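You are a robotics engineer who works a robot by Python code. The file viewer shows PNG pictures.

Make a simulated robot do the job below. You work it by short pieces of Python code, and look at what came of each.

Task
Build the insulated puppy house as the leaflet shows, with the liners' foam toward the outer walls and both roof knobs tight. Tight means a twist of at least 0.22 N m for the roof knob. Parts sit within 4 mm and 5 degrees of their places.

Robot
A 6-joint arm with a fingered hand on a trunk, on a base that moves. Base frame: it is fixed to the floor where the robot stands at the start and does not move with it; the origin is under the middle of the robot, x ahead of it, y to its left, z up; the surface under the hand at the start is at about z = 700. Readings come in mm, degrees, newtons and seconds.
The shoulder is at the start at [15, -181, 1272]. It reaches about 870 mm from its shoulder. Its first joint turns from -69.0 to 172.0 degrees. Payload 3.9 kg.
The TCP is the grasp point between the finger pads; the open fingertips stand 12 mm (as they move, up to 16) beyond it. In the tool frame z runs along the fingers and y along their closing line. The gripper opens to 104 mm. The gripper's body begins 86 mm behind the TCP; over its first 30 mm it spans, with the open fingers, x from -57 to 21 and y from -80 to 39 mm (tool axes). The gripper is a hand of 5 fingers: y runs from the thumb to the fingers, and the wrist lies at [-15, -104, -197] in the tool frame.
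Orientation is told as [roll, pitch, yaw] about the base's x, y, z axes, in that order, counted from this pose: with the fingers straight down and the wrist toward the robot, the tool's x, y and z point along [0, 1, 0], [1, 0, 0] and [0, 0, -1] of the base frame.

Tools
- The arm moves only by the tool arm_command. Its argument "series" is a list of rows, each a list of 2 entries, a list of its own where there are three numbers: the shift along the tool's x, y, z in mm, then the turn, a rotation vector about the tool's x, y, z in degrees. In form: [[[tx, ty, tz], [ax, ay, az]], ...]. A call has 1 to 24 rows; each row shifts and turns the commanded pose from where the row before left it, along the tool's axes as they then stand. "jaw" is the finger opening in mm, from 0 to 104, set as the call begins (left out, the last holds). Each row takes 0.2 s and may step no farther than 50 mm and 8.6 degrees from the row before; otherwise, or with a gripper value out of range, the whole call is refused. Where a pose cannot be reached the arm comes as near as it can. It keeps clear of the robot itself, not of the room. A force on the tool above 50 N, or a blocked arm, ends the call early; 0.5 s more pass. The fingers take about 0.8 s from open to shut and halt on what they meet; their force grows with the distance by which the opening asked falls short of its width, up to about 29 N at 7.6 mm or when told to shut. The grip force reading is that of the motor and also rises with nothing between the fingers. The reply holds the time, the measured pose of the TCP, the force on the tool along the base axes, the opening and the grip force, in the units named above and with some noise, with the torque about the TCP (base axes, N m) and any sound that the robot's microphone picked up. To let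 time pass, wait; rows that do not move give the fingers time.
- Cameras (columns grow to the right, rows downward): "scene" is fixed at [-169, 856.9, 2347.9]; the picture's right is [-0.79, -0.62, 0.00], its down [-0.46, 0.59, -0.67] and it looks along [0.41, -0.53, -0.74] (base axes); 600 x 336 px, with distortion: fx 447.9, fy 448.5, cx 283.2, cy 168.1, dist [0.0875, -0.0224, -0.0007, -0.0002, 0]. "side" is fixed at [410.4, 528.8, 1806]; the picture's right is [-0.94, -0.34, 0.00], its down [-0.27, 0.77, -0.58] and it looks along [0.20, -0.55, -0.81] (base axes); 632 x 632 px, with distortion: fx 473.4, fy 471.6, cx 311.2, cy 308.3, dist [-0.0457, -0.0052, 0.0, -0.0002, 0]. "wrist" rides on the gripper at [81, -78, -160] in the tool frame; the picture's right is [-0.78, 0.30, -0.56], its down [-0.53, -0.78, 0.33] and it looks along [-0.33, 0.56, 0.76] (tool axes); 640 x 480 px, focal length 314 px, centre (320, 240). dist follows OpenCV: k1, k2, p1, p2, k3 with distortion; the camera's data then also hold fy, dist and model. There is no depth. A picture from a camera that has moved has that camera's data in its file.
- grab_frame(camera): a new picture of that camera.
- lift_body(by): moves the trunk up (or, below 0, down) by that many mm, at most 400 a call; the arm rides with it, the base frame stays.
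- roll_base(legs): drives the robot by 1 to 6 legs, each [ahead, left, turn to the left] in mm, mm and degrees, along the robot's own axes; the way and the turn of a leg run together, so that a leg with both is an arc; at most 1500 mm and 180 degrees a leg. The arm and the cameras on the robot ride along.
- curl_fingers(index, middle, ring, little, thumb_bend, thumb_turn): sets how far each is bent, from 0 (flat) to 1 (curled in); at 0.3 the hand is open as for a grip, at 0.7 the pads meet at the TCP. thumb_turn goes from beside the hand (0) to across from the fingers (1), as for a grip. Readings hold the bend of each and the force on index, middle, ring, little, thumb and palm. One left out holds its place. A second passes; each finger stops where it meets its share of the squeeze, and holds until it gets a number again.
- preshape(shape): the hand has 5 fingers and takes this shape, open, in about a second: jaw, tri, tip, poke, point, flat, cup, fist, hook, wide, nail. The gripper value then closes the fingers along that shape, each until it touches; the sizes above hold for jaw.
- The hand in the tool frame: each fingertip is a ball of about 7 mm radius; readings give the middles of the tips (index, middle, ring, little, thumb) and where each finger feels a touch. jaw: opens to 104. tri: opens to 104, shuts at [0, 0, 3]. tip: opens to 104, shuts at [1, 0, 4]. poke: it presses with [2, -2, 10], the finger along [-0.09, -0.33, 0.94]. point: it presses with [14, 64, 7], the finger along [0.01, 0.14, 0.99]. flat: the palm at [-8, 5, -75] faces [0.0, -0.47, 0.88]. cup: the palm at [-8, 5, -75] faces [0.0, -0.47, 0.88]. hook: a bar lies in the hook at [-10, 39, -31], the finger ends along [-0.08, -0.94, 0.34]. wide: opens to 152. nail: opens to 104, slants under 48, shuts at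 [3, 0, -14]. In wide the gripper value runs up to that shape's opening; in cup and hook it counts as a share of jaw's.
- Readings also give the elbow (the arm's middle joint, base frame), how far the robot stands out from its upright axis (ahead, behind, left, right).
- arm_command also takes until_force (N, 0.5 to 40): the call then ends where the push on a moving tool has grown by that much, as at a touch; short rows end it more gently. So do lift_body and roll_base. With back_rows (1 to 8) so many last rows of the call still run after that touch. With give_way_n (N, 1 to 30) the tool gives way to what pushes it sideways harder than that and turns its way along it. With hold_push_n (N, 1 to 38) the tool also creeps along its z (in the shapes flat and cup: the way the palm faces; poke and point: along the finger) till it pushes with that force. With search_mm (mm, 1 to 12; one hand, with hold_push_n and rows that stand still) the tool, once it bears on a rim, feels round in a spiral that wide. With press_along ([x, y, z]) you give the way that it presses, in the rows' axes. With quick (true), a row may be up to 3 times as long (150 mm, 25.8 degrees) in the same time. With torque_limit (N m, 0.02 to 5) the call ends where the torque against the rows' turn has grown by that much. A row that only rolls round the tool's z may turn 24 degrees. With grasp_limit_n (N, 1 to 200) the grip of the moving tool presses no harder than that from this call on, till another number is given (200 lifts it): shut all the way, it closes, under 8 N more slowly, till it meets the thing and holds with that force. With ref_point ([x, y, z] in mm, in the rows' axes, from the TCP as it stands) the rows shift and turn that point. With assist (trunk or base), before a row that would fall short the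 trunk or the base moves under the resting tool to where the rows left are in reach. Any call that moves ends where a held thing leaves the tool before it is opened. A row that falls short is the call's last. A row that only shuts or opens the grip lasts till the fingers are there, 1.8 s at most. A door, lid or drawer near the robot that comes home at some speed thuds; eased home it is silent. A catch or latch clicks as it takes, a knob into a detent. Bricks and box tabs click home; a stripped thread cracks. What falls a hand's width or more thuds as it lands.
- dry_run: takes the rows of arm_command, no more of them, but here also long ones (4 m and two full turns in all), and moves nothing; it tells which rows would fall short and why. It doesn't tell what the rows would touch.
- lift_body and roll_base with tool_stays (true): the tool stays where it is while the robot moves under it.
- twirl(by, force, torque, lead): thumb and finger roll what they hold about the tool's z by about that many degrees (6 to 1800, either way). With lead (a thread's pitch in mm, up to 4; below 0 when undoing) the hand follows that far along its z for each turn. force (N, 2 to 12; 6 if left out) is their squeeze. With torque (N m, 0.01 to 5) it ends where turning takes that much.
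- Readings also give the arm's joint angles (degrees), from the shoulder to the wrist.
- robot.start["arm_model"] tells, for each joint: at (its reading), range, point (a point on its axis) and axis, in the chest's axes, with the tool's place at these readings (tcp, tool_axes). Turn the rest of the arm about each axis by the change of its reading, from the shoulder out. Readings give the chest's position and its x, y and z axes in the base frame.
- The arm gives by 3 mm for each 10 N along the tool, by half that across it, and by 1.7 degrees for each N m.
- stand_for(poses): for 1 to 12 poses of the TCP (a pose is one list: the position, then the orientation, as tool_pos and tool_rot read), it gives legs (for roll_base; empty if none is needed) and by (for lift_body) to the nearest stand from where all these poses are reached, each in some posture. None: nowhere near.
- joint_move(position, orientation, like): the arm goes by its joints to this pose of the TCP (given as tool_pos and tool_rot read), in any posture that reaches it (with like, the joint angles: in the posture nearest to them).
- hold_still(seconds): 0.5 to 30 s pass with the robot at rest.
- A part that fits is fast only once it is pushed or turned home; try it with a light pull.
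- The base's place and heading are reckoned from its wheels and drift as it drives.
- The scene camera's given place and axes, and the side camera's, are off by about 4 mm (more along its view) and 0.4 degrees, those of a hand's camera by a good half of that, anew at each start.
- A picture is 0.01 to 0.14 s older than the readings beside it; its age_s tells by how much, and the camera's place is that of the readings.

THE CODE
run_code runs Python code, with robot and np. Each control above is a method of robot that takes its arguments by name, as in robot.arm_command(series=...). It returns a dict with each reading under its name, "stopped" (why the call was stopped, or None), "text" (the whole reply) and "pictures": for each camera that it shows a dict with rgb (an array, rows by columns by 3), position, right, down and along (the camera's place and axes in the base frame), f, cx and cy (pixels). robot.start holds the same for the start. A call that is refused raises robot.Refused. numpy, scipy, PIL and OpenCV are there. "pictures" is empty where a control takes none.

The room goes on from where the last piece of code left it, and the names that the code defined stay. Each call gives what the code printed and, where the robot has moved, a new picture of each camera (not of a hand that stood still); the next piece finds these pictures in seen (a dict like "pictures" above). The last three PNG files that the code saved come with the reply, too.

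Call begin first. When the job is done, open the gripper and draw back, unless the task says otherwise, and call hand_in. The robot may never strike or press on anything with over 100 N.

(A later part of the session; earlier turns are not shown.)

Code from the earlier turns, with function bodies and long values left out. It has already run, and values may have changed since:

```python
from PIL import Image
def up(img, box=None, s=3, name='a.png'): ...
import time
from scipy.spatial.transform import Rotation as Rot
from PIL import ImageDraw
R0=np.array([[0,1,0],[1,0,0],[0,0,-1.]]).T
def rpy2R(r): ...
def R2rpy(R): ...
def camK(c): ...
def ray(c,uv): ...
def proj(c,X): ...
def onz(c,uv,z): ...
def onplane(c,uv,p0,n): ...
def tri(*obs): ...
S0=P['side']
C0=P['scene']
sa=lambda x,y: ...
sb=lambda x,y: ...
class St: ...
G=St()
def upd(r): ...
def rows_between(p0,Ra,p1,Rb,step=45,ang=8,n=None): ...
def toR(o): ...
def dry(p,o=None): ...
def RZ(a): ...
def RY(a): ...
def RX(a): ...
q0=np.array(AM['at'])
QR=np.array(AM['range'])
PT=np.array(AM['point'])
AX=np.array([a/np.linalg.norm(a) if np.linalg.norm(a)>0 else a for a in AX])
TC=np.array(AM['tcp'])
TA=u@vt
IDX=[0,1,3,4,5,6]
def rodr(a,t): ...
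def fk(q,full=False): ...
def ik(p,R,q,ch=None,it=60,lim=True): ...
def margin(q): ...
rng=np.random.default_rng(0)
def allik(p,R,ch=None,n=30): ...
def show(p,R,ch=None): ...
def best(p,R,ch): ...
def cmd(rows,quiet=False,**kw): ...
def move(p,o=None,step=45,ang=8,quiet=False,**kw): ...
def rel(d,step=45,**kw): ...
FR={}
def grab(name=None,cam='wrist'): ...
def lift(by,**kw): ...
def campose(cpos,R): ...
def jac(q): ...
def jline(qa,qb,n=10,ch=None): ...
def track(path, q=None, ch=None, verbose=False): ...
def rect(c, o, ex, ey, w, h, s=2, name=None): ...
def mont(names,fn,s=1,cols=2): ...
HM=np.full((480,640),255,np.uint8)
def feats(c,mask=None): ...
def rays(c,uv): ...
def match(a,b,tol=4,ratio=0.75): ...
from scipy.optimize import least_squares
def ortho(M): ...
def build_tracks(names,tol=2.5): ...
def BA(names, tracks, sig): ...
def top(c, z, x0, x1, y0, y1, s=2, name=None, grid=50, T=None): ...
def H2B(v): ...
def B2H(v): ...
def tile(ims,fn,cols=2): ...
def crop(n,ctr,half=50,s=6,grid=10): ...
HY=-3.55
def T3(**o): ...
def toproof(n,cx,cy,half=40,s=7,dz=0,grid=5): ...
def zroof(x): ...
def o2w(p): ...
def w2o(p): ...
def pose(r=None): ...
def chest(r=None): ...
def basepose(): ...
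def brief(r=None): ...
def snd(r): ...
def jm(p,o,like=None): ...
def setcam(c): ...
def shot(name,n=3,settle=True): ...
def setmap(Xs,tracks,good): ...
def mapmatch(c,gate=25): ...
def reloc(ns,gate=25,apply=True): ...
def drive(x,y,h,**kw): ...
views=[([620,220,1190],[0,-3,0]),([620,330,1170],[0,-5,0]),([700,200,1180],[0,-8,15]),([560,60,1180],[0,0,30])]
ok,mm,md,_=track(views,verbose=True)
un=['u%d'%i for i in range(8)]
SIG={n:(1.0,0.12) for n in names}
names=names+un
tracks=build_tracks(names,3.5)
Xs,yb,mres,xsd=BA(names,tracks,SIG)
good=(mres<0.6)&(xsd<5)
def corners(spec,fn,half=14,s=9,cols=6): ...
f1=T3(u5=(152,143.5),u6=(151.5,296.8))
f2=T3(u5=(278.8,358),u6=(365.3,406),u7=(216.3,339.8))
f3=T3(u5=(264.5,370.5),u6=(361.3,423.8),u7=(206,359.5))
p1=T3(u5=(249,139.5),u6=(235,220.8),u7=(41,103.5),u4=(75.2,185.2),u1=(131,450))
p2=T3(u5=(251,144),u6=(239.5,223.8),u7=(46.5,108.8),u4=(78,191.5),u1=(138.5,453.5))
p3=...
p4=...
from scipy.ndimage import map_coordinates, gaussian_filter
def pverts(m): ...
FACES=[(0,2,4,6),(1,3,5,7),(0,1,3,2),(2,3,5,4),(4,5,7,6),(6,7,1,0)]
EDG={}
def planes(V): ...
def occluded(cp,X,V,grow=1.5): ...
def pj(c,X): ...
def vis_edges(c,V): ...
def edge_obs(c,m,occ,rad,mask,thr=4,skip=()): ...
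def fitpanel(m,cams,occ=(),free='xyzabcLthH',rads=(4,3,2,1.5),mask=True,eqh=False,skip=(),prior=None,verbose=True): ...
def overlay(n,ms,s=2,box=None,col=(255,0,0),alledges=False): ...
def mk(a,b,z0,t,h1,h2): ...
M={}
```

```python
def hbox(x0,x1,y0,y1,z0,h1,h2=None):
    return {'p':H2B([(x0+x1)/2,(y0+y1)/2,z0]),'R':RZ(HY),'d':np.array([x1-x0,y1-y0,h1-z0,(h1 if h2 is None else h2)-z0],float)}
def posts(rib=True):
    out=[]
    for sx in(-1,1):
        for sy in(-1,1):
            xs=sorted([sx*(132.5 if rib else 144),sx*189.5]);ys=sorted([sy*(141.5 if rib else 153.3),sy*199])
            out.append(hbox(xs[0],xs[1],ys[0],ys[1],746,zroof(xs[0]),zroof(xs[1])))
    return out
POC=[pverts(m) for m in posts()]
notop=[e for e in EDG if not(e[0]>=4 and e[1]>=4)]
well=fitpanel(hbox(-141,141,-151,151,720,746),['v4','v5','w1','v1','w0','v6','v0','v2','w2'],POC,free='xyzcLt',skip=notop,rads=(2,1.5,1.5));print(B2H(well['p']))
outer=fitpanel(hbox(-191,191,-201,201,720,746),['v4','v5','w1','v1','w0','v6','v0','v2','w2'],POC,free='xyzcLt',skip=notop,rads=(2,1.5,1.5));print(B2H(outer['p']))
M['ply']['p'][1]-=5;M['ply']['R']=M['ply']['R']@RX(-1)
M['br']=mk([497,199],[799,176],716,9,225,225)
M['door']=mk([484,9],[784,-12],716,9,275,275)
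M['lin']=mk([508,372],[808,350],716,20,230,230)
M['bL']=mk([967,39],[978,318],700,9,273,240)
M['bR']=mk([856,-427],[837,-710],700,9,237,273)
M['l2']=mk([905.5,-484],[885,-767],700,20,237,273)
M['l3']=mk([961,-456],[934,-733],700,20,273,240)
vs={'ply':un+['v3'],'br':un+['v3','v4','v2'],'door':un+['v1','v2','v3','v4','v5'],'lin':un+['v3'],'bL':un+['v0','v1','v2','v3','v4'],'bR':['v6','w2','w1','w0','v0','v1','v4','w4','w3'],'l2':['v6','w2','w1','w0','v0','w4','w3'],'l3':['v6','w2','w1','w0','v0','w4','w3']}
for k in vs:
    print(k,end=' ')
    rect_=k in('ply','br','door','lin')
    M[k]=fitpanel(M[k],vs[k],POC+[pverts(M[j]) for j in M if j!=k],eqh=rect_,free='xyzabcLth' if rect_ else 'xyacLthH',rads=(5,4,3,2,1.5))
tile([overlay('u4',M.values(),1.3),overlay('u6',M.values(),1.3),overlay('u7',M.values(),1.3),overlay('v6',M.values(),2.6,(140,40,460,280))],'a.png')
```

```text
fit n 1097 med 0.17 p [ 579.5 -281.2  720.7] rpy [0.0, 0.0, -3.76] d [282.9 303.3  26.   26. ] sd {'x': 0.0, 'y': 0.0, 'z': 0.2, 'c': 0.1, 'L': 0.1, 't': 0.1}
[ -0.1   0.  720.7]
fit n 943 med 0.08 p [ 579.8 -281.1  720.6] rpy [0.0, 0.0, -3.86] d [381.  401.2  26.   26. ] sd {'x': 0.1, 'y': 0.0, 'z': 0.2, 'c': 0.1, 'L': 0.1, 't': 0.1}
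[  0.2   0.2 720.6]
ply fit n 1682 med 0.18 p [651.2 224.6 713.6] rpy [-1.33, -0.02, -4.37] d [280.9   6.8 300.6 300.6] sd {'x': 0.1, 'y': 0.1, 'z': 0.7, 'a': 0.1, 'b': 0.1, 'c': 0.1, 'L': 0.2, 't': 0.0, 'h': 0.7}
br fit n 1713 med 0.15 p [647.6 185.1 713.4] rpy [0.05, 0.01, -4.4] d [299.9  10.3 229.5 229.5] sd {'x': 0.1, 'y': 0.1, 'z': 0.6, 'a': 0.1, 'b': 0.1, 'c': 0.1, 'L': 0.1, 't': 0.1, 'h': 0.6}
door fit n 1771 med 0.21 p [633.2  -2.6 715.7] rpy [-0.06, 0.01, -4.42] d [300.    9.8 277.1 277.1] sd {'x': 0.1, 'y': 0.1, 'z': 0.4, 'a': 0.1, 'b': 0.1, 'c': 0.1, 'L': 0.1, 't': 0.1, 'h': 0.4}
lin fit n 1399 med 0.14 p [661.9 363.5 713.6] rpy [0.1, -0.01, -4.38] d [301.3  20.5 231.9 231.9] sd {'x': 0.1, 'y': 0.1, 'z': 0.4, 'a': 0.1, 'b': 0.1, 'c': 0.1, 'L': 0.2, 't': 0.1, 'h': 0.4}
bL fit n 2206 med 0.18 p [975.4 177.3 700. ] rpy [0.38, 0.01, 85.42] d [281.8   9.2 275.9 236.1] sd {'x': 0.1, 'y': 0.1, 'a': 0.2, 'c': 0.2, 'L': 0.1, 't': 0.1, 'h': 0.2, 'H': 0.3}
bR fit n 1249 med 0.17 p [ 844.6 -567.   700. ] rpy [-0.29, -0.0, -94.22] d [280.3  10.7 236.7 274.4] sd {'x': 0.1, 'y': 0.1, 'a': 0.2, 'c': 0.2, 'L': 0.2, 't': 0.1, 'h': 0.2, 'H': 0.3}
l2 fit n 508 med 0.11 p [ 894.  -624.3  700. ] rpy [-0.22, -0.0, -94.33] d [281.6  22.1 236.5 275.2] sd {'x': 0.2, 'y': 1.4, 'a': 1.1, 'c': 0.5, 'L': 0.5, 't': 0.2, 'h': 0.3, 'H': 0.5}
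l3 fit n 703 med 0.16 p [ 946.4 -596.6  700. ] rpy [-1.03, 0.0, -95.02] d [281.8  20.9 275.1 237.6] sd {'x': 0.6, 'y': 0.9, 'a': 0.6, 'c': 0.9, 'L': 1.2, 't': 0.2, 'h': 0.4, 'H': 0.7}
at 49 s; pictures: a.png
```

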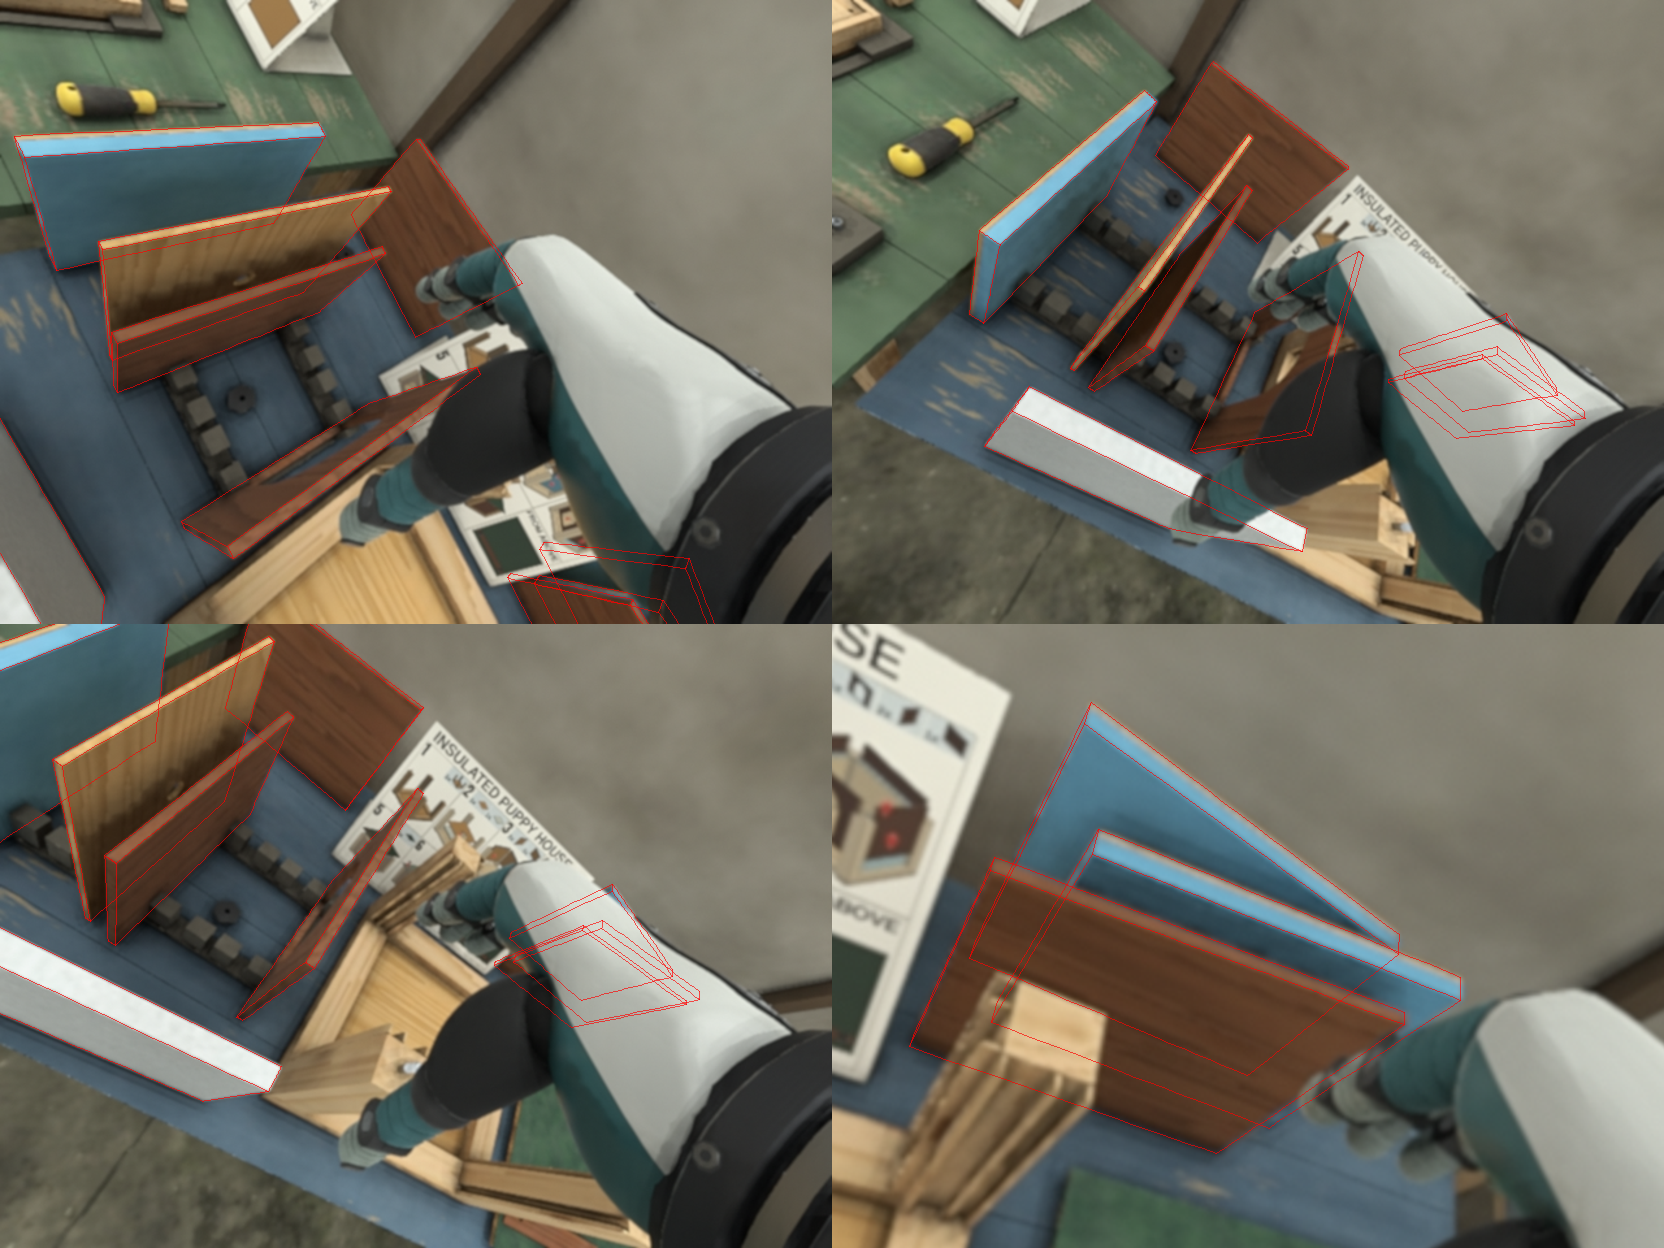

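```python
HO=np.array([579.7,-281.1,0]);HY=-3.82
import pickle
for p,o in [([470,130,1400],[42,-15,0]),([470,150,1380],[45,-20,0]),([450,150,1400],[45,0,0])]:
    print(track([(p,o)],verbose=True)[:3])
print(G.r['chest position'],G.r['chest axes'],G.r['trunk travel left (down, up)'])
print('grey table corner',tri((S0,(503,156)),(C0,(432,122))),tri((S0,(313,106)),(C0,(327,66))))
```

```text
[ 470.  130. 1400.] q [ 79.9  26.4   0.   59.   56.2 -89.6  12.2] ok True marg 19 det 1.06 el [ 110.5  118.7 1325. ] wr [ 333.7  -13.2 1504.9]
(True, np.float64(19.30740200353104), np.float64(1.0603886637021507))
    [ 470.  150. 1380.] q [ 70.6  27.7   0.   69.4  62.5 -83.3  14.5] ok True marg 21 det 1.10 el [  99.5  112.4 1278.2] wr [ 327.7   -0.1 1465.4]
(True, np.float64(20.907865275581827), np.float64(1.1042202443443434))
    [ 450.  150. 1400.] q [  86.    23.3    0.    51.8   51.5 -100.5   20.7] ok True marg 13 det 0.94 el [ 118.7  134.5 1356.2] wr [ 345.5   -0.1 1528.9]
(True, np.float64(12.575784841546039), np.float64(0.9404016048954119))
[-236.5, 458.4, 1350.7] [[0.9999, 0.0102, -0.0017], [-0.0102, 0.9999, 0.0036], [0.0018, -0.0036, 1.0]] [-455.0, 2.0]
grey table corner (array([ 260.7, -840.7,  891.9]), array([1.4, 1.4])) (array([ 924.3, -931.4,  871.7]), array([1.2, 1.2]))
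at 49 s; pictures: none, as the robot has not moved
```

```python
move([450,120,1400],[42,-10,0])
Z3=[[[0,0,0],[0,0,0]]]
def jaw(w,n=3,quiet=False,**kw): return cmd(Z3*n,jaw=float(w),quiet=quiet,**kw)
def avg(cam,n=4):
    cs=[robot.grab_frame(camera=cam)['pictures'][cam] for i in range(n)]
    c=dict(cs[-1]);c['rgb']=np.mean([x['rgb'].astype(float) for x in cs],0).round().astype(np.uint8);return c
def handprof(c,x=0,s=3):
    p,R=pose()
    im=Image.fromarray(rect(c,p+R@[x,-130,-200],R@[0,1,0],R@[0,0,1],230,230,s));d=ImageDraw.Draw(im,'RGBA')
    for k in range(0,230,10):
        d.line([(0,k*s),(im.width,k*s)],fill=(0,255,255,50));d.line([(k*s,0),(k*s,im.width)],fill=(0,255,255,50))
        if k%20==0: d.text((2,k*s),str(k-200),fill=(255,0,0));d.text((k*s,2),str(k-130),fill=(255,0,0))
    return im
ims=[]
for w in (45,32,20,8):
    r=jaw(w,quiet=True);print(r['opening'],r['fingertips'],r['bend'])
    c=avg('side');ims.append(handprof(c));shot('h%d'%w,1,False)
p,R=pose();v=p-S0['position'];print(R.T@v/np.linalg.norm(v)*100)
tile(ims,'a.png');mont(['h45','h32','h20','h8'],'b.png')
```

```text
t 51.2 pos [ 449.   123.3 1401.8] H [-157.4  394.8 1401.8] rot [ 41.6 -10.    0.4] F [0.1, 0.3, 0.3] M [-0.04, 0.01, 0.03] open 103.6 gf 0.0 ff [0.0, 0.0, 0.0, 0.0, 0.0, 0.0] J [ 82  27   0  57  55 -95  14] | stop: None
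   >> mean force: [-0.04, 0.15, -0.03]
45.1 [[6.7, 28.3, 4.1], [-11.7, 29.7, 4.3], [-26.2, 30.0, -0.5], [-42.9, 31.8, -12.3], [0.0, -31.1, 3.4]] [0.53, 0.53, 0.52, 0.53, 0.53, 1.0]
   >> mean force: [-0.29, 0.12, 0.13]
30.9 [[6.6, 23.7, 3.8], [-11.1, 22.7, 3.8], [-26.5, 24.3, 0.0], [-42.7, 26.2, -11.8], [-0.3, -23.6, 3.3]] [0.58, 0.58, 0.57, 0.57, 0.58, 1.0]
   >> mean force: [0.16, 0.01, -0.03]
19.4 [[6.0, 16.7, 4.5], [-10.1, 17.9, 4.5], [-27.6, 19.0, -0.3], [-43.6, 20.0, -11.5], [-0.1, -17.0, 3.3]] [0.62, 0.62, 0.62, 0.62, 0.62, 1.0]
   >> mean force: [0.22, 0.24, -0.2]
7.0 [[5.4, 7.6, 3.0], [-11.1, 7.2, 2.6], [-26.7, 12.3, 0.4], [-42.9, 13.8, -12.9], [-0.2, -2.3, -0.2]] [0.7, 0.71, 0.67, 0.67, 0.74, 1.0]
[-99.7  -6.    5.7]
at 57 s; pictures: scene, wrist, side, a.png, b.png
```

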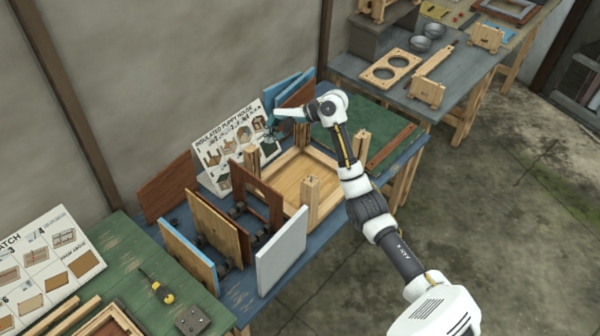

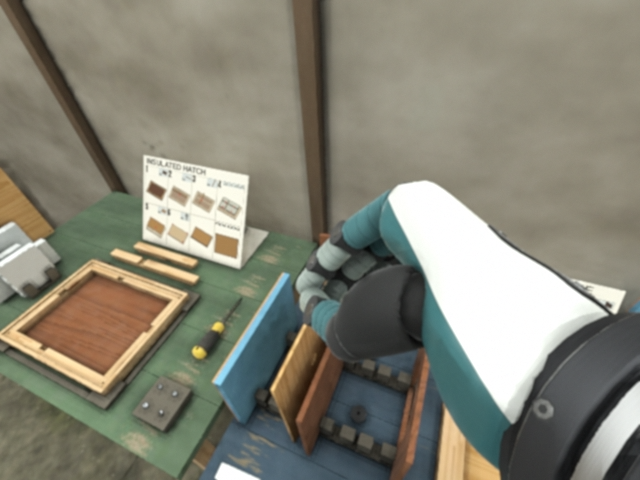

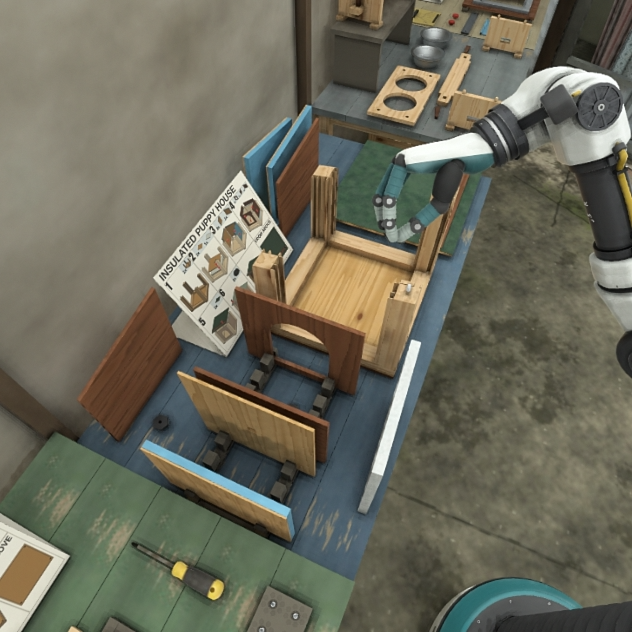

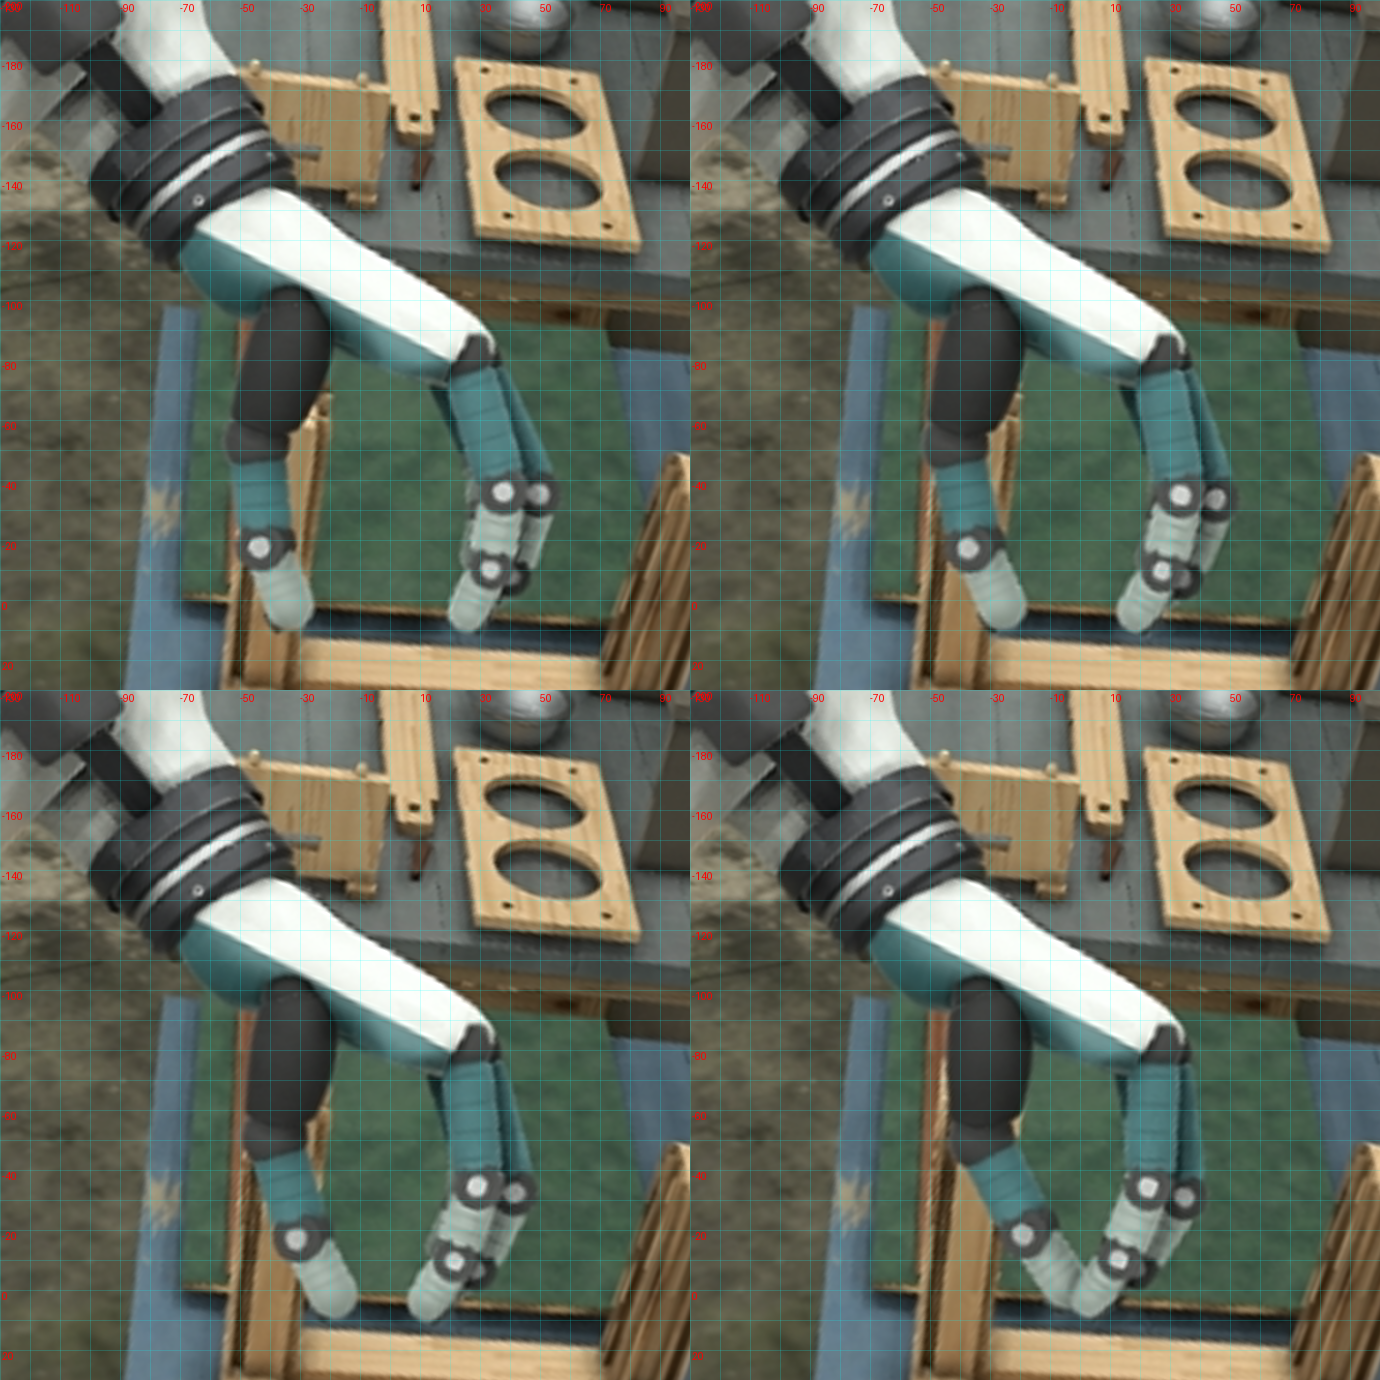

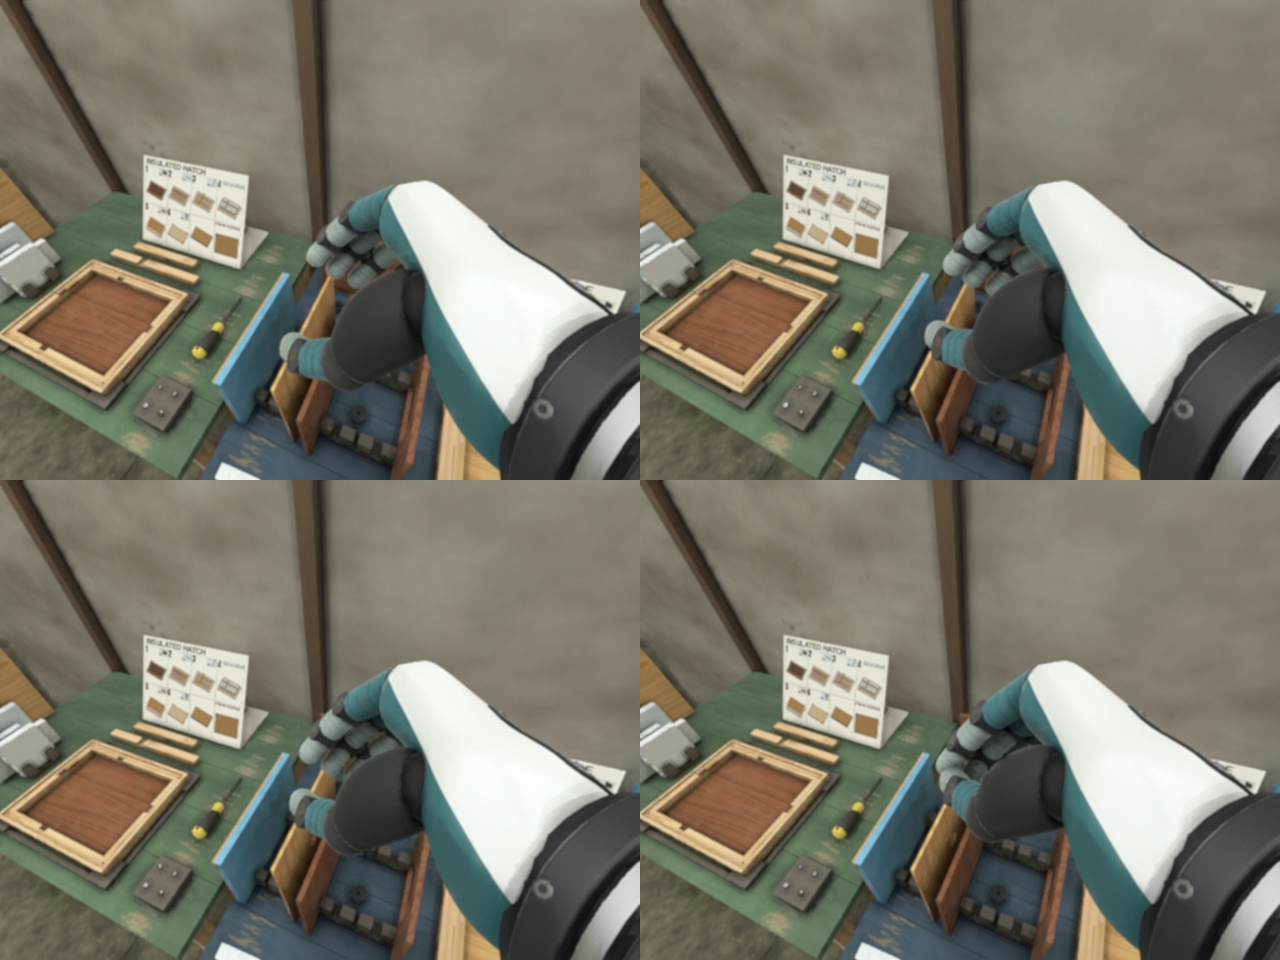

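```python
AXK=[np.array([[0,-a[2],a[1]],[a[2],0,-a[0]],[-a[1],a[0],0]]) for a in AX]
def bfk(Q):
    N=len(Q);R=np.broadcast_to(np.eye(3),(N,3,3));t=np.zeros((N,3));ps=[];ax=[]
    for i in IDX:
        ps.append(R@PT[i]+t);ax.append(R@AX[i])
        th=np.radians(Q[:,i]-q0[i])[:,None,None]
        Ri=np.eye(3)+np.sin(th)*AXK[i]+(1-np.cos(th))*(AXK[i]@AXK[i])
        t=np.einsum('nij,nj->ni',R,PT[i]-Ri@PT[i])+t;R=R@Ri
    return R@TC+t,R@TA,np.stack(ps,1),np.stack(ax,1)
def bik(pl,Rl,Q,it):
    Q=Q.copy()
    for k in range(it+1):
        pp,Rr,ps,ax=bfk(Q)
        e=np.c_[(pl-pp)/300,Rot.from_matrix(Rl@Rr.transpose(0,2,1)).as_rotvec()]
        J=np.concatenate([np.cross(ax,pp[:,None]-ps)/300,ax],2).transpose(0,2,1)
        if k==it:break
        dq=np.einsum('nji,nj->ni',J,np.linalg.solve(J@J.transpose(0,2,1)+1e-3*np.eye(6),e[...,None])[...,0])
        dq*=np.minimum(1,0.45/np.abs(dq).max(1).clip(1e-9))[:,None]
        Q[:,IDX]+=np.degrees(dq);Q=np.clip(Q,QR[:,0],QR[:,1])
    return Q,np.linalg.norm(e,axis=1),np.linalg.det(J),pp,Rr,ps
def wbox(c,yaw,L,t,z0,h): return {'p':np.array([c[0],c[1],z0],float),'R':RZ(yaw),'d':np.array([L,t,h,h],float)}
def tedge(y): return 331+0.0735*y
ENV={'table':wbox((tedge(-290)+360,-315),-4.3,720,1440,0,700),'green':wbox((722,900),-4.3,720,1000,0,815),'grey':wbox((560,-1500),-4.3,720,1040,0,815),
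     'wall':wbox((1100,0),-4.3,100,4000,0,2500),'leaf':{'p':np.array([890,-205,700.]),'R':RZ(-4.3),'d':np.array([170,410,20,275.])},
     'sill':hbox(-190,190,-200,200,700,746),'roof':wbox((545,-765),-4.3,450,440,700,40),'rack':wbox((640,180),-4.4,190,440,700,55)}
for i,m in enumerate(posts()): 
    ENV['post%d'%i]=m
    if i<2: m['d'][2:]=1045-746
def obstacles(skip=()): return {k:planes(pverts(m)) for k,m in {**ENV,**M}.items() if k not in skip}
TSPH=[([-15,-104,-197],55),([-15,-71,-153],40),([-15,-35,-115],38),([-17,5,-92],36),([81,-78,-160],28),([50,-105,-180],35),([-15,30,-45],26),([0,-33,-60],16)]
def spheres(pp,Rr,ps):
    S=[];r=[]
    for a,b,fs,rad in ((1,2,(.4,.7,1),62),(2,4,(.15,),62),(2,4,(.35,.55,.75),45)):
        for f in fs: S.append(ps[:,a]*(1-f)+ps[:,b]*f);r.append(rad)
    for v,rad in TSPH: S.append(pp+Rr@np.array(v,float));r.append(rad)
    return np.stack(S,1),np.array(r)
def clear(Sw,r,obs,who=False):
    best=np.full(len(Sw),999.);nm=None
    for k,(N,D) in obs.items():
        dd=Sw@N.T-D;d=np.sqrt((np.maximum(dd,0)**2).sum(2))+np.minimum(dd.max(2),0)-r
        if who and d.min()<best[0]: nm=(k,int(d[0].argmin()))
        best=np.minimum(best,d.min(1))
    return (best,nm) if who else best
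def dense(path,step=60,ang=12):
    out=[(np.array(path[0][0],float),toR(path[0][1]))]
    for p,o in path[1:]:
        p=np.array(p,float);R=toR(o);p0,Ra=out[-1];rv=Rot.from_matrix(Ra.T@R).as_rotvec()
        n=max(1,int(np.ceil(np.linalg.norm(p-p0)/step)),int(np.ceil(np.degrees(np.linalg.norm(rv))/ang)))
        out+=[(p0+(p-p0)*k/n,Ra@Rot.from_rotvec(rv*k/n).as_matrix()) for k in range(1,n+1)]
    return out
SEEDS=np.array([[45,35,0,85,35,-90,0],[45,20,0,70,-30,-60,30],[45,40,0,70,90,-50,-60],[40,40,0,70,-10,-70,80],[50,40,0,60,60,-80,-90]],float)
def plan(path,skip=(),N=2500,hs=(1351,),yr=(-900,900),hr=(-60,120),bases=None,seeds=None,near=None,show=5,sign=-1,gap=305,wn=0.01):
    pts=dense(path);obs=obstacles(skip)
    if bases is None:
        y=rng.uniform(*yr,N);B=np.c_[tedge(y)-gap-rng.uniform(0,1,N)**2*500,y,rng.uniform(*hr,N),rng.choice(hs,N)]
    else: B=np.array(bases,float)
    seeds=SEEDS if seeds is None else np.array(seeds,float)
    Rb=Rot.from_euler('z',B[:,2:3],degrees=True).as_matrix();cp=Rb@np.array([-33,2.5,0])+np.c_[B[:,:2],B[:,3]]
    sh=cp+Rb@PT[1];k=np.ones(len(B),bool)
    for p,R in pts: k&=np.linalg.norm(p+R@[-15,-104,-197]-sh,axis=1)<660
    B,Rb,cp=[np.repeat(a[k],len(seeds),0) for a in (B,Rb,cp)];Q=np.tile(seeds,(k.sum(),1))
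    mm=np.full(len(B),99.);md=mm.copy();mc=mm*10;Q0=None
    for i,(p,R) in enumerate(pts):
        if len(B)==0: print('none at',i,'of',len(pts),p);return []
        pl=np.einsum('nji,nj->ni',Rb,p-cp);Rl=Rb.transpose(0,2,1)@R
        Q,e,dt,pp,Rr,ps=bik(pl,Rl,Q,18 if i==0 else 4)
        if i==0:Q0=Q.copy()
        mm=np.minimum(mm,np.minimum(Q-QR[:,0],QR[:,1]-Q)[:,IDX].min(1));md=np.minimum(md,dt*sign)
        S,r=spheres(pp,Rr,ps);mc=np.minimum(mc,clear(np.einsum('nij,nkj->nki',Rb,S)+cp[:,None],r,obs))
        k=(e<4e-3)&(md>0.1)&(mm>1)&(mc>-5)
        B,Rb,cp,Q,Q0,mm,md,mc=[a[k] for a in (B,Rb,cp,Q,Q0,mm,md,mc)]
    if len(B)==0: print('none at end');return []
    sc=np.minimum(np.minimum(mm,25),np.minimum(md*50,mc*0.8))+0.1*(np.minimum(mm,40)+np.minimum(md*40,40)+np.minimum(mc,60)*.5)
    if near is not None: sc-=wn*(np.linalg.norm(B[:,:2]-near[:2],axis=1)+4*np.abs(B[:,2]-near[2]))
    out=[]
    for i in np.argsort(-sc):
        if any(np.abs(B[i]-o[0]).max()<1 and np.abs(Q0[i]-o[1]).max()<5 for o in out): continue
        out.append((B[i],Q0[i],Q[i]))
        print(' base',B[i].round(0),'marg %.0f det %.2f clr %.0f'%(mm[i],md[i],mc[i]),'q0',Q0[i].round(0),'q1',Q[i].round(0))
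        if len(out)>=show:break
    return out
def check(path,skip=(),q=None,ch=None,verbose=True):
    c=ch or chest();q=np.array(G.r['joint angles'] if q is None else q,float)[None]
    obs=obstacles(skip);pp,Rr,_,_=bfk(q);last=(c[0]+c[1]@pp[0],c[1]@Rr[0]);allok=True
    for p1,o in path:
        mm=99;md=9;mc=999;ok=True;nm=None
        for p,R in dense([last,(p1,o)],35,7)[1:]:
            q,e,dt,pp,Rr,ps=bik((c[1].T@(p-c[0]))[None],(c[1].T@R)[None],q,5)
            ok&=e[0]<4e-3;mm=min(mm,margin(q[0]));md=min(md,abs(dt[0]))
            S,r=spheres(pp,Rr,ps);d,w=clear(S@c[1].T+c[0],r,obs,True)
            if d[0]<mc: mc,nm=d[0],w
        last=(np.array(p1,float),toR(o));allok&=ok and mm>2 and md>0.08 and mc>3
        if verbose: print('   ',np.array(p1,float),'q',q[0].round(0),'ok',ok,'marg %.0f det %.2f clr %.0f'%(mm,md,mc),nm)
    G.qend=q[0]
    return allok
def chest_at(b): return (RZ(b[2])@np.array([-33,2.5,0])+np.array([b[0],b[1],b[3]]),RZ(b[2]))
RH=lambda: RZ(HY)
# floor slab: hinge at left sill, top swings to the right. th = angle of slab from horizontal
def slabpose(th,L=285,t=20,zf=720,yw=151,back=0):
    R=RZ(HY)@RX(90-th)@RZ(-90)@R0
    u=np.array([0,-np.cos(np.radians(th)),np.sin(np.radians(th))]);w=np.array([0,np.sin(np.radians(th)),np.cos(np.radians(th))])
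    corner=np.array([0,yw-back-t*np.sin(np.radians(th)),zf])
    return H2B(corner+u*L+w*t/2),R
print(slabpose(10)[0],slabpose(10)[1].round(2))
Rs=RZ(HY-90)@R0
path=[(H2B([-360,50,1060]),Rs),(H2B([0,50,1060]),Rs),(slabpose(75)[0]+[0,0,45],slabpose(75)[1])]+[slabpose(t) for t in (75,60,45,30,20,12)]+[(slabpose(12)[0]+RH()@[0,-50,0],slabpose(12)[1])]
t0=time.time();res=plan(path,skip=('foam',),hs=(1351,1300,1250,1200,1150),N=6000,yr=(-900,400));print(time.time()-t0)
res=plan(path[1:],skip=('foam',),hs=(1351,1300,1250,1200,1150),N=6000,yr=(-900,400))
```

```text
[ 570.9 -412.2  779.3] [[ 1.  -0.   0.1]
 [-0.1 -0.2  1. ]
 [ 0.  -1.  -0.2]]
none at 2 of 20 [ 326.5 -214.1 1060. ]
0.4866623878479004
none at 2 of 13 [ 584.2 -213.7 1042.9]
at 57 s; pictures: none, as the robot has not moved
```

```python
def TY(a): return Rot.from_euler('y',a,degrees=True).as_matrix()
def slabpath(phi):
    Rs=RZ(HY-90)@R0
    path=[(H2B([-360,50,1060]),Rs),(H2B([0,50,1060]),Rs),(slabpose(75)[0]+[0,0,45],slabpose(75)[1])]+[slabpose(t) for t in (75,60,45,30,20,12)]+[(slabpose(12)[0]+RH()@[0,-50,0],slabpose(12)[1])]
    return [(p,R@TY(phi)) for p,R in path]
print((RZ(HY-90)@R0@TY(30)).round(2))
for phi in (15,30,45):
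    print('phi',phi)
    res=plan(slabpath(phi)[1:],skip=('foam',),hs=(1351,1300,1250,1200,1150),N=12000,yr=(-900,500),hr=(-100,120),show=3)
    res=plan(slabpath(phi)[3:],skip=('foam',),hs=(1351,1300,1250,1200,1150),N=12000,yr=(-900,500),hr=(-100,120),show=3)
```

```text
[[ 0.9 -0.1  0.5]
 [-0.1 -1.  -0. ]
 [ 0.5  0.  -0.9]]
phi 15
 base [ -45. -322.   33. 1351.] marg 1 det 0.73 clr -4 q0 [  53.   -9.    0.   48.  -45. -114.  125.] q1 [  7.  38.   0.  57.  84. -53.  97.]
 base [ -84. -412.   45. 1351.] marg 11 det 0.64 clr -4 q0 [  58.    1.    0.   33.  -24. -100.  142.] q1 [  1.  41.   0.  59.  86. -44. 107.]
 base [ -22. -349.   35. 1351.] marg 6 det 0.76 clr -4 q0 [  44.   -9.    0.   60.  -33. -109.  133.] q1 [ -3.  39.   0.  69.  82. -47. 107.]
 base [ -24. -337.   35. 1351.] marg 5 det 0.75 clr -4 q0 [  43.   -8.    0.   62.  -33. -109.  132.] q1 [ -3.  40.   0.  67.  85. -47. 104.]
phi 30
none at 9 of 13 [ 573.  -381.7  871.2]
none at 6 of 10 [ 573.  -381.7  871.2]
phi 45
none at 9 of 13 [ 573.  -381.7  871.2]
none at 6 of 10 [ 573.  -381.7  871.2]
at 57 s; pictures: none, as the robot has not moved
```

```python
for phi in (0,15,30):
    pth=slabpath(phi)[3:]
    for b in ([-60,-400,40,1351],[-60,-550,20,1250]):
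        ch=chest_at(b);q,e=ik(*pth[0],[44,-9,0,60,-33,-109,133],ch)
        print(phi,b,e);check(pth,skip=('foam',),q=q,ch=ch)
```

```text
0 [-60, -400, 40, 1351] 0.024597294328859733
    [ 584.2 -213.7  997.9] q [ 71.  -1.   0.  12. -16. -98. 135.] ok False marg 10 det 0.19 clr 116 ('post1', 9)
    [ 579.7 -281.3  971.8] q [  44.    8.    0.   62.    0. -110.  128.] ok True marg 5 det 1.03 clr 52 ('post0', 3)
    [ 575.9 -338.6  928.6] q [  27.   22.    0.   79.   26. -101.  131.] ok True marg 6 det 1.19 clr 20 ('post0', 4)
    [ 573.  -381.7  871.2] q [ 15.  32.   0.  77.  50. -80. 126.] ok True marg 21 det 1.10 clr 15 ('post0', 5)
    [ 571.7 -401.1  826.9] q [ 13.  34.   0.  65.  64. -67. 112.] ok True marg 42 det 0.98 clr 29 ('post2', 11)
    [ 571.  -410.7  789. ] q [ 21.  33.   0.  42.  77. -63.  90.] ok True marg 40 det 0.58 clr -3 ('sill', 13)
    [ 567.7 -460.6  789. ] q [ 19.  37.   0.  39.  83. -65.  84.] ok True marg 37 det 0.47 clr -2 ('sill', 13)
0 [-60, -550, 20, 1250] 0.6708395572414133
    [ 584.2 -213.7  997.9] q [  71.  -23.    0.   28.  -18. -115.  150.] ok False marg 0 det 0.24 clr 20 ('post0', 13)
    [ 579.7 -281.3  971.8] q [ 84. -22.   0.   2.  -6. -92. 142.] ok False marg 0 det 0.25 clr 28 ('post0', 10)
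    [ 575.9 -338.6  928.6] q [ 79. -15.   0.   2.   3. -77. 128.] ok False marg 0 det 0.24 clr 53 ('post0', 10)
    [ 573.  -381.7  871.2] q [ 170.   -3.    0.    2.  164. -115.  -54.] ok False marg 0 det 0.29 clr 393 ('post0', 1)
    [ 571.7 -401.1  826.9] q [ 170.   -3.    0.    2.  127. -115. -145.] ok False marg 0 det 0.54 clr 484 ('post0', 0)
    [ 571.  -410.7  789. ] q [ 170.   -7.    0.    2.   65. -101. -172.] ok False marg 0 det 0.76 clr 482 ('post0', 0)
    [ 567.7 -460.6  789. ] q [ 170.   -2.    0.    2.   92.  -79. -172.] ok False marg 0 det 0.79 clr 483 ('post0', 0)
15 [-60, -400, 40, 1351] 7.291148725927099e-06
    [ 584.2 -213.7  997.9] q [  55.   -5.    0.   39.  -28. -102.  141.] ok True marg 13 det 1.21 clr 91 ('post1', 9)
    [ 579.7 -281.3  971.8] q [  36.    5.    0.   73.  -11. -105.  136.] ok True marg 10 det 1.45 clr 55 ('post0', 3)
    [ 575.9 -338.6  928.6] q [ 20.  18.   0.  88.  15. -95. 143.] ok True marg 12 det 1.19 clr 13 ('post0', 5)
    [ 573.  -381.7  871.2] q [  6.  30.   0.  88.  37. -70. 143.] ok True marg 28 det 1.04 clr -7 ('post0', 6)
    [ 571.7 -401.1  826.9] q [  3.  32.   0.  79.  53. -55. 133.] ok True marg 33 det 0.96 clr 21 ('post0', 7)
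    [ 571.  -410.7  789. ] q [  6.  32.   0.  65.  70. -47. 114.] ok True marg 47 det 0.82 clr -4 ('sill', 13)
    [ 567.7 -460.6  789. ] q [  2.  37.   0.  64.  80. -46. 109.] ok True marg 58 det 0.74 clr -4 ('sill', 13)
15 [-60, -550, 20, 1250] 0.7372419603041023
    [ 584.2 -213.7  997.9] q [  69.  -23.    0.   28.  -31. -111.  155.] ok False marg 0 det 0.15 clr 30 ('post0', 10)
    [ 579.7 -281.3  971.8] q [ 81. -23.   0.   2. -18. -83. 152.] ok False marg 0 det 0.16 clr 43 ('post0', 10)
    [ 575.9 -338.6  928.6] q [ 55. -20.   0.  46. -14. -89. 138.] ok False marg 0 det 0.38 clr 27 ('post0', 5)
    [ 573.  -381.7  871.2] q [ 40. -13.   0.  64.   2. -83. 132.] ok True marg 5 det 1.40 clr -16 ('post0', 6)
    [ 571.7 -401.1  826.9] q [ 34.  -7.   0.  65.  16. -74. 128.] ok True marg 13 det 1.40 clr 16 ('post0', 6)
    [ 571.  -410.7  789. ] q [ 32.  -3.   0.  60.  29. -64. 122.] ok True marg 18 det 1.24 clr -4 ('sill', 13)
    [ 567.7 -460.6  789. ] q [ 28.   2.   0.  67.  34. -68. 121.] ok True marg 22 det 1.29 clr -4 ('sill', 13)
30 [-60, -400, 40, 1351] 2.558644726928026e-06
    [ 584.2 -213.7  997.9] q [ 47.  -8.   0.  48. -41. -97. 149.] ok True marg 15 det 1.47 clr 65 ('post1', 9)
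    [ 579.7 -281.3  971.8] q [ 30.  -0.   0.  77. -24. -96. 146.] ok True marg 17 det 1.51 clr 70 ('post0', 4)
    [ 575.9 -338.6  928.6] q [ 15.  12.   0.  92.  -2. -87. 153.] ok True marg 19 det 1.22 clr 10 ('post0', 6)
    [ 573.  -381.7  871.2] q [  2.  23.   0.  92.  19. -64. 159.] ok True marg 13 det 1.02 clr -34 ('post0', 7)
    [ 571.7 -401.1  826.9] q [ -2.  26.   0.  84.  32. -46. 154.] ok True marg 14 det 0.90 clr -29 ('post0', 7)
    [ 571.  -410.7  789. ] q [ -1.  27.   0.  74.  49. -35. 140.] ok True marg 23 det 0.76 clr -6 ('sill', 13)
    [ 567.7 -460.6  789. ] q [ -6.  33.   0.  75.  59. -32. 136.] ok True marg 33 det 0.67 clr -6 ('sill', 13)
30 [-60, -550, 20, 1250] 0.8008249700454367
    [ 584.2 -213.7  997.9] q [  65.  -23.    0.   28.  -47. -100.  158.] ok False marg 0 det 0.04 clr 45 ('post0', 10)
    [ 579.7 -281.3  971.8] q [ 73. -23.   0.  10. -33. -80. 163.] ok False marg 0 det 0.06 clr 62 ('post0', 10)
    [ 575.9 -338.6  928.6] q [ 47. -23.   0.  54. -29. -82. 148.] ok False marg 0 det 0.93 clr 10 ('post0', 5)
    [ 573.  -381.7  871.2] q [ 34. -18.   0.  69. -13. -74. 144.] ok False marg 0 det 1.44 clr -34 ('post0', 7)
    [ 571.7 -401.1  826.9] q [ 28. -13.   0.  71.   1. -64. 141.] ok True marg 7 det 1.35 clr -29 ('post0', 7)
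    [ 571.  -410.7  789. ] q [ 25.  -9.   0.  67.  14. -55. 138.] ok True marg 12 det 1.22 clr -6 ('sill', 13)
    [ 567.7 -460.6  789. ] q [ 21.  -3.   0.  74.  20. -58. 136.] ok True marg 17 det 1.26 clr -6 ('sill', 13)
at 57 s; pictures: none, as the robot has not moved
```

```python
def slabpose(th,L=285,t=20,zf=720,yc=None,dx=0,phi=0):
    # yc: y of the lower hinge edge (None: against the left sill)
    R=RZ(HY)@RX(90-th)@RZ(-90)@R0@TY(phi)
    s,c=np.sin(np.radians(th)),np.cos(np.radians(th))
    corner=np.array([dx,152-t*s if yc is None else yc,zf])
    return H2B(corner+np.array([0,-c,s])*L+np.array([0,s,c])*t/2),R
def slabpath(phi,y0,dx):
    k=dict(phi=phi,dx=dx)
    a=slabpose(90,yc=y0,**k)
    path=[(a[0]+[0,0,45],a[1])]+[slabpose(t,yc=y0,**k) for t in (90,75,60,45)]+[slabpose(t,**k) for t in (40,30,20,15)]
    return path
for phi,y0,dx in [(0,60,0),(8,60,0),(8,110,0),(15,110,20),(8,60,20),(15,60,20)]:
    print(phi,y0,dx)
    res=plan(slabpath(phi,y0,dx),skip=('foam','sill'),hs=(1351,1300,1250,1200),N=20000,yr=(-700,300),hr=(-60,100),show=3)
```

```text
0 60 0
none at 4 of 13 [ 577.1 -320.   984.8]
8 60 0
 base [ -87. -269.   36. 1351.] marg 2 det 0.12 clr 1 q0 [  60.    1.    0.   35.  -35. -111.  123.] q1 [ 29.  39.   0.  26.  79. -64.  80.]
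8 110 0
 base [ -60. -255.   31. 1351.] marg 3 det 0.15 clr -2 q0 [  66.   -8.    0.   23.  -37. -108.  130.] q1 [ 21.  37.   0.  41.  77. -65.  88.]
15 110 20
 base [ -42. -273.   37. 1351.] marg 4 det 0.71 clr 5 q0 [  57.   -5.    0.   39.  -41. -111.  130.] q1 [  3.  42.   0.  61.  83. -51. 104.]
 base [ -54. -304.   39. 1351.] marg 5 det 0.38 clr 7 q0 [  64.   -4.    0.   26.  -38. -107.  136.] q1 [  3.  42.   0.  62.  81. -49. 108.]
 base [ -20. -282.   35. 1351.] marg 3 det 0.78 clr 5 q0 [  55.  -10.    0.   42.  -44. -112.  130.] q1 [ -0.  40.   0.  68.  78. -50. 109.]
8 60 20
 base [ -22. -262.   27. 1351.] marg 1 det 0.74 clr 5 q0 [  56.  -10.    0.   43.  -42. -114.  121.] q1 [ 20.  33.   0.  48.  72. -66.  92.]
 base [ -69. -313.   40. 1351.] marg 1 det 0.50 clr 18 q0 [  64.    2.    0.   28.  -33. -110.  128.] q1 [ 15.  41.   0.  45.  82. -59.  94.]
 base [  -3. -322.   26. 1351.] marg 2 det 0.58 clr -1 q0 [  63.  -17.    0.   28.  -41. -111.  130.] q1 [ 16.  27.   0.  61.  63. -65. 102.]
15 60 20
 base [ -74. -311.   41. 1351.] marg 4 det 0.65 clr 6 q0 [  57.    2.    0.   39.  -37. -110.  129.] q1 [  6.  42.   0.  56.  83. -50. 105.]
 base [ -65. -312.   41. 1351.] marg 3 det 0.65 clr 7 q0 [  56.    1.    0.   42.  -38. -111.  129.] q1 [  4.  42.   0.  59.  82. -49. 107.]
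 base [-115. -346.   54. 1351.] marg 4 det 0.16 clr 21 q0 [  61.   15.    0.   30.  -30. -107.  133.] q1 [ -0.  50.   0.  48. 100. -44. 101.]
at 57 s; pictures: none, as the robot has not moved
```

```python
def spheres(pp,Rr,ps):
    S=[];r=[]
    for a,b,fs,rad in ((1,2,(.4,.7,1),60),(2,4,(.15,),52),(2,4,(.3,.42,.55,.68,.8,.9),38)):
        for f in fs: S.append(ps[:,a]*(1-f)+ps[:,b]*f);r.append(rad)
    for v,rad in TSPH: S.append(pp+Rr@np.array(v,float));r.append(rad)
    return np.stack(S,1),np.array(r)
TSPH[0]=([-15,-104,-197],50)
PHI=15;DX=10
Cpose=(H2B([0,20,1055]),RZ(HY-55)@R0@TY(PHI))
pth=[Cpose]+slabpath(PHI,60,DX)
bs=np.c_[rng.uniform(-160,10,15000),rng.uniform(-420,-200,15000),rng.uniform(20,65,15000),np.full(15000,1351)]
res=plan(pth,skip=('foam','sill'),bases=bs,show=4,seeds=SEEDS[[1,3]])
def grip_pose(m,side,u=0,depth=15,phi=0):
    # side=+1: tool y along panel +ey ; u along panel ex
    L,t,h1,h2=m['d'];h=h1+(h2-h1)*(u/L+.5)
    p=m['p']+m['R']@[u,0,h-depth];y=side*m['R'][:,1];z=-m['R'][:,2]
    return p,np.c_[np.cross(y,z),y,z]@TY(phi)
gp,gR=grip_pose(M['foam'],-1,DX,15,PHI);print(gp,R2rpy(gR))
res2=plan([(gp+[0,0,90],gR),(gp,gR),(gp+[0,0,70],gR),(gp+[-100,0,70],gR)],skip=('foam',),near=basepose(),N=6000)
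```

```text
base [-116. -314.   45. 1351.] marg 7 det 0.43 clr 8 q0 [  36.   15.    0.   77.  -27. -103.   92.] q1 [ 13.  44.   0.  42.  88. -52.  96.]
 base [-117. -311.   45. 1351.] marg 7 det 0.41 clr 8 q0 [  36.   16.    0.   78.  -26. -103.   92.] q1 [ 13.  44.   0.  41.  89. -52.  95.]
 base [-102. -321.   43. 1351.] marg 6 det 0.57 clr 8 q0 [  37.   11.    0.   78.  -31. -103.   91.] q1 [  9.  42.   0.  50.  84. -50. 102.]
 base [-105. -324.   44. 1351.] marg 6 det 0.46 clr 9 q0 [  37.   12.    0.   77.  -30. -103.   92.] q1 [ 10.  43.   0.  49.  85. -50. 102.]
[385.1 144.5 987.1] [15.1  0.  -1.1]
 base [-305.  423.    6. 1351.] marg 31 det 0.99 clr 103 q0 [ 50.  19.   0.  65.  27. -78.   5.] q1 [ 28.  27.   0.  97.  34. -84.  17.]
 base [-205.  523.  -11. 1351.] marg 25 det 1.05 clr 103 q0 [ 50.  12.   0.  68.  30. -85.  -6.] q1 [ 30.  21.   0.  97.  39. -90.   3.]
 base [-323.  375.    8. 1351.] marg 29 det 1.08 clr 103 q0 [ 51.  15.   0.  64.  22. -77.   8.] q1 [ 30.  21.   0.  96.  27. -86.  18.]
 base [-206.  543.   -4. 1351.] marg 31 det 0.77 clr 103 q0 [ 44.  26.   0.  74.  39. -84.  -1.] q1 [ 20.  41.   0. 102.  53. -80.  12.]
 base [-334.  414.   14. 1351.] marg 37 det 0.82 clr 103 q0 [ 48.  28.   0.  65.  31. -76.   8.] q1 [ 22.  39.   0.  97.  41. -78.  25.]
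at 57 s; pictures: none, as the robot has not moved
```

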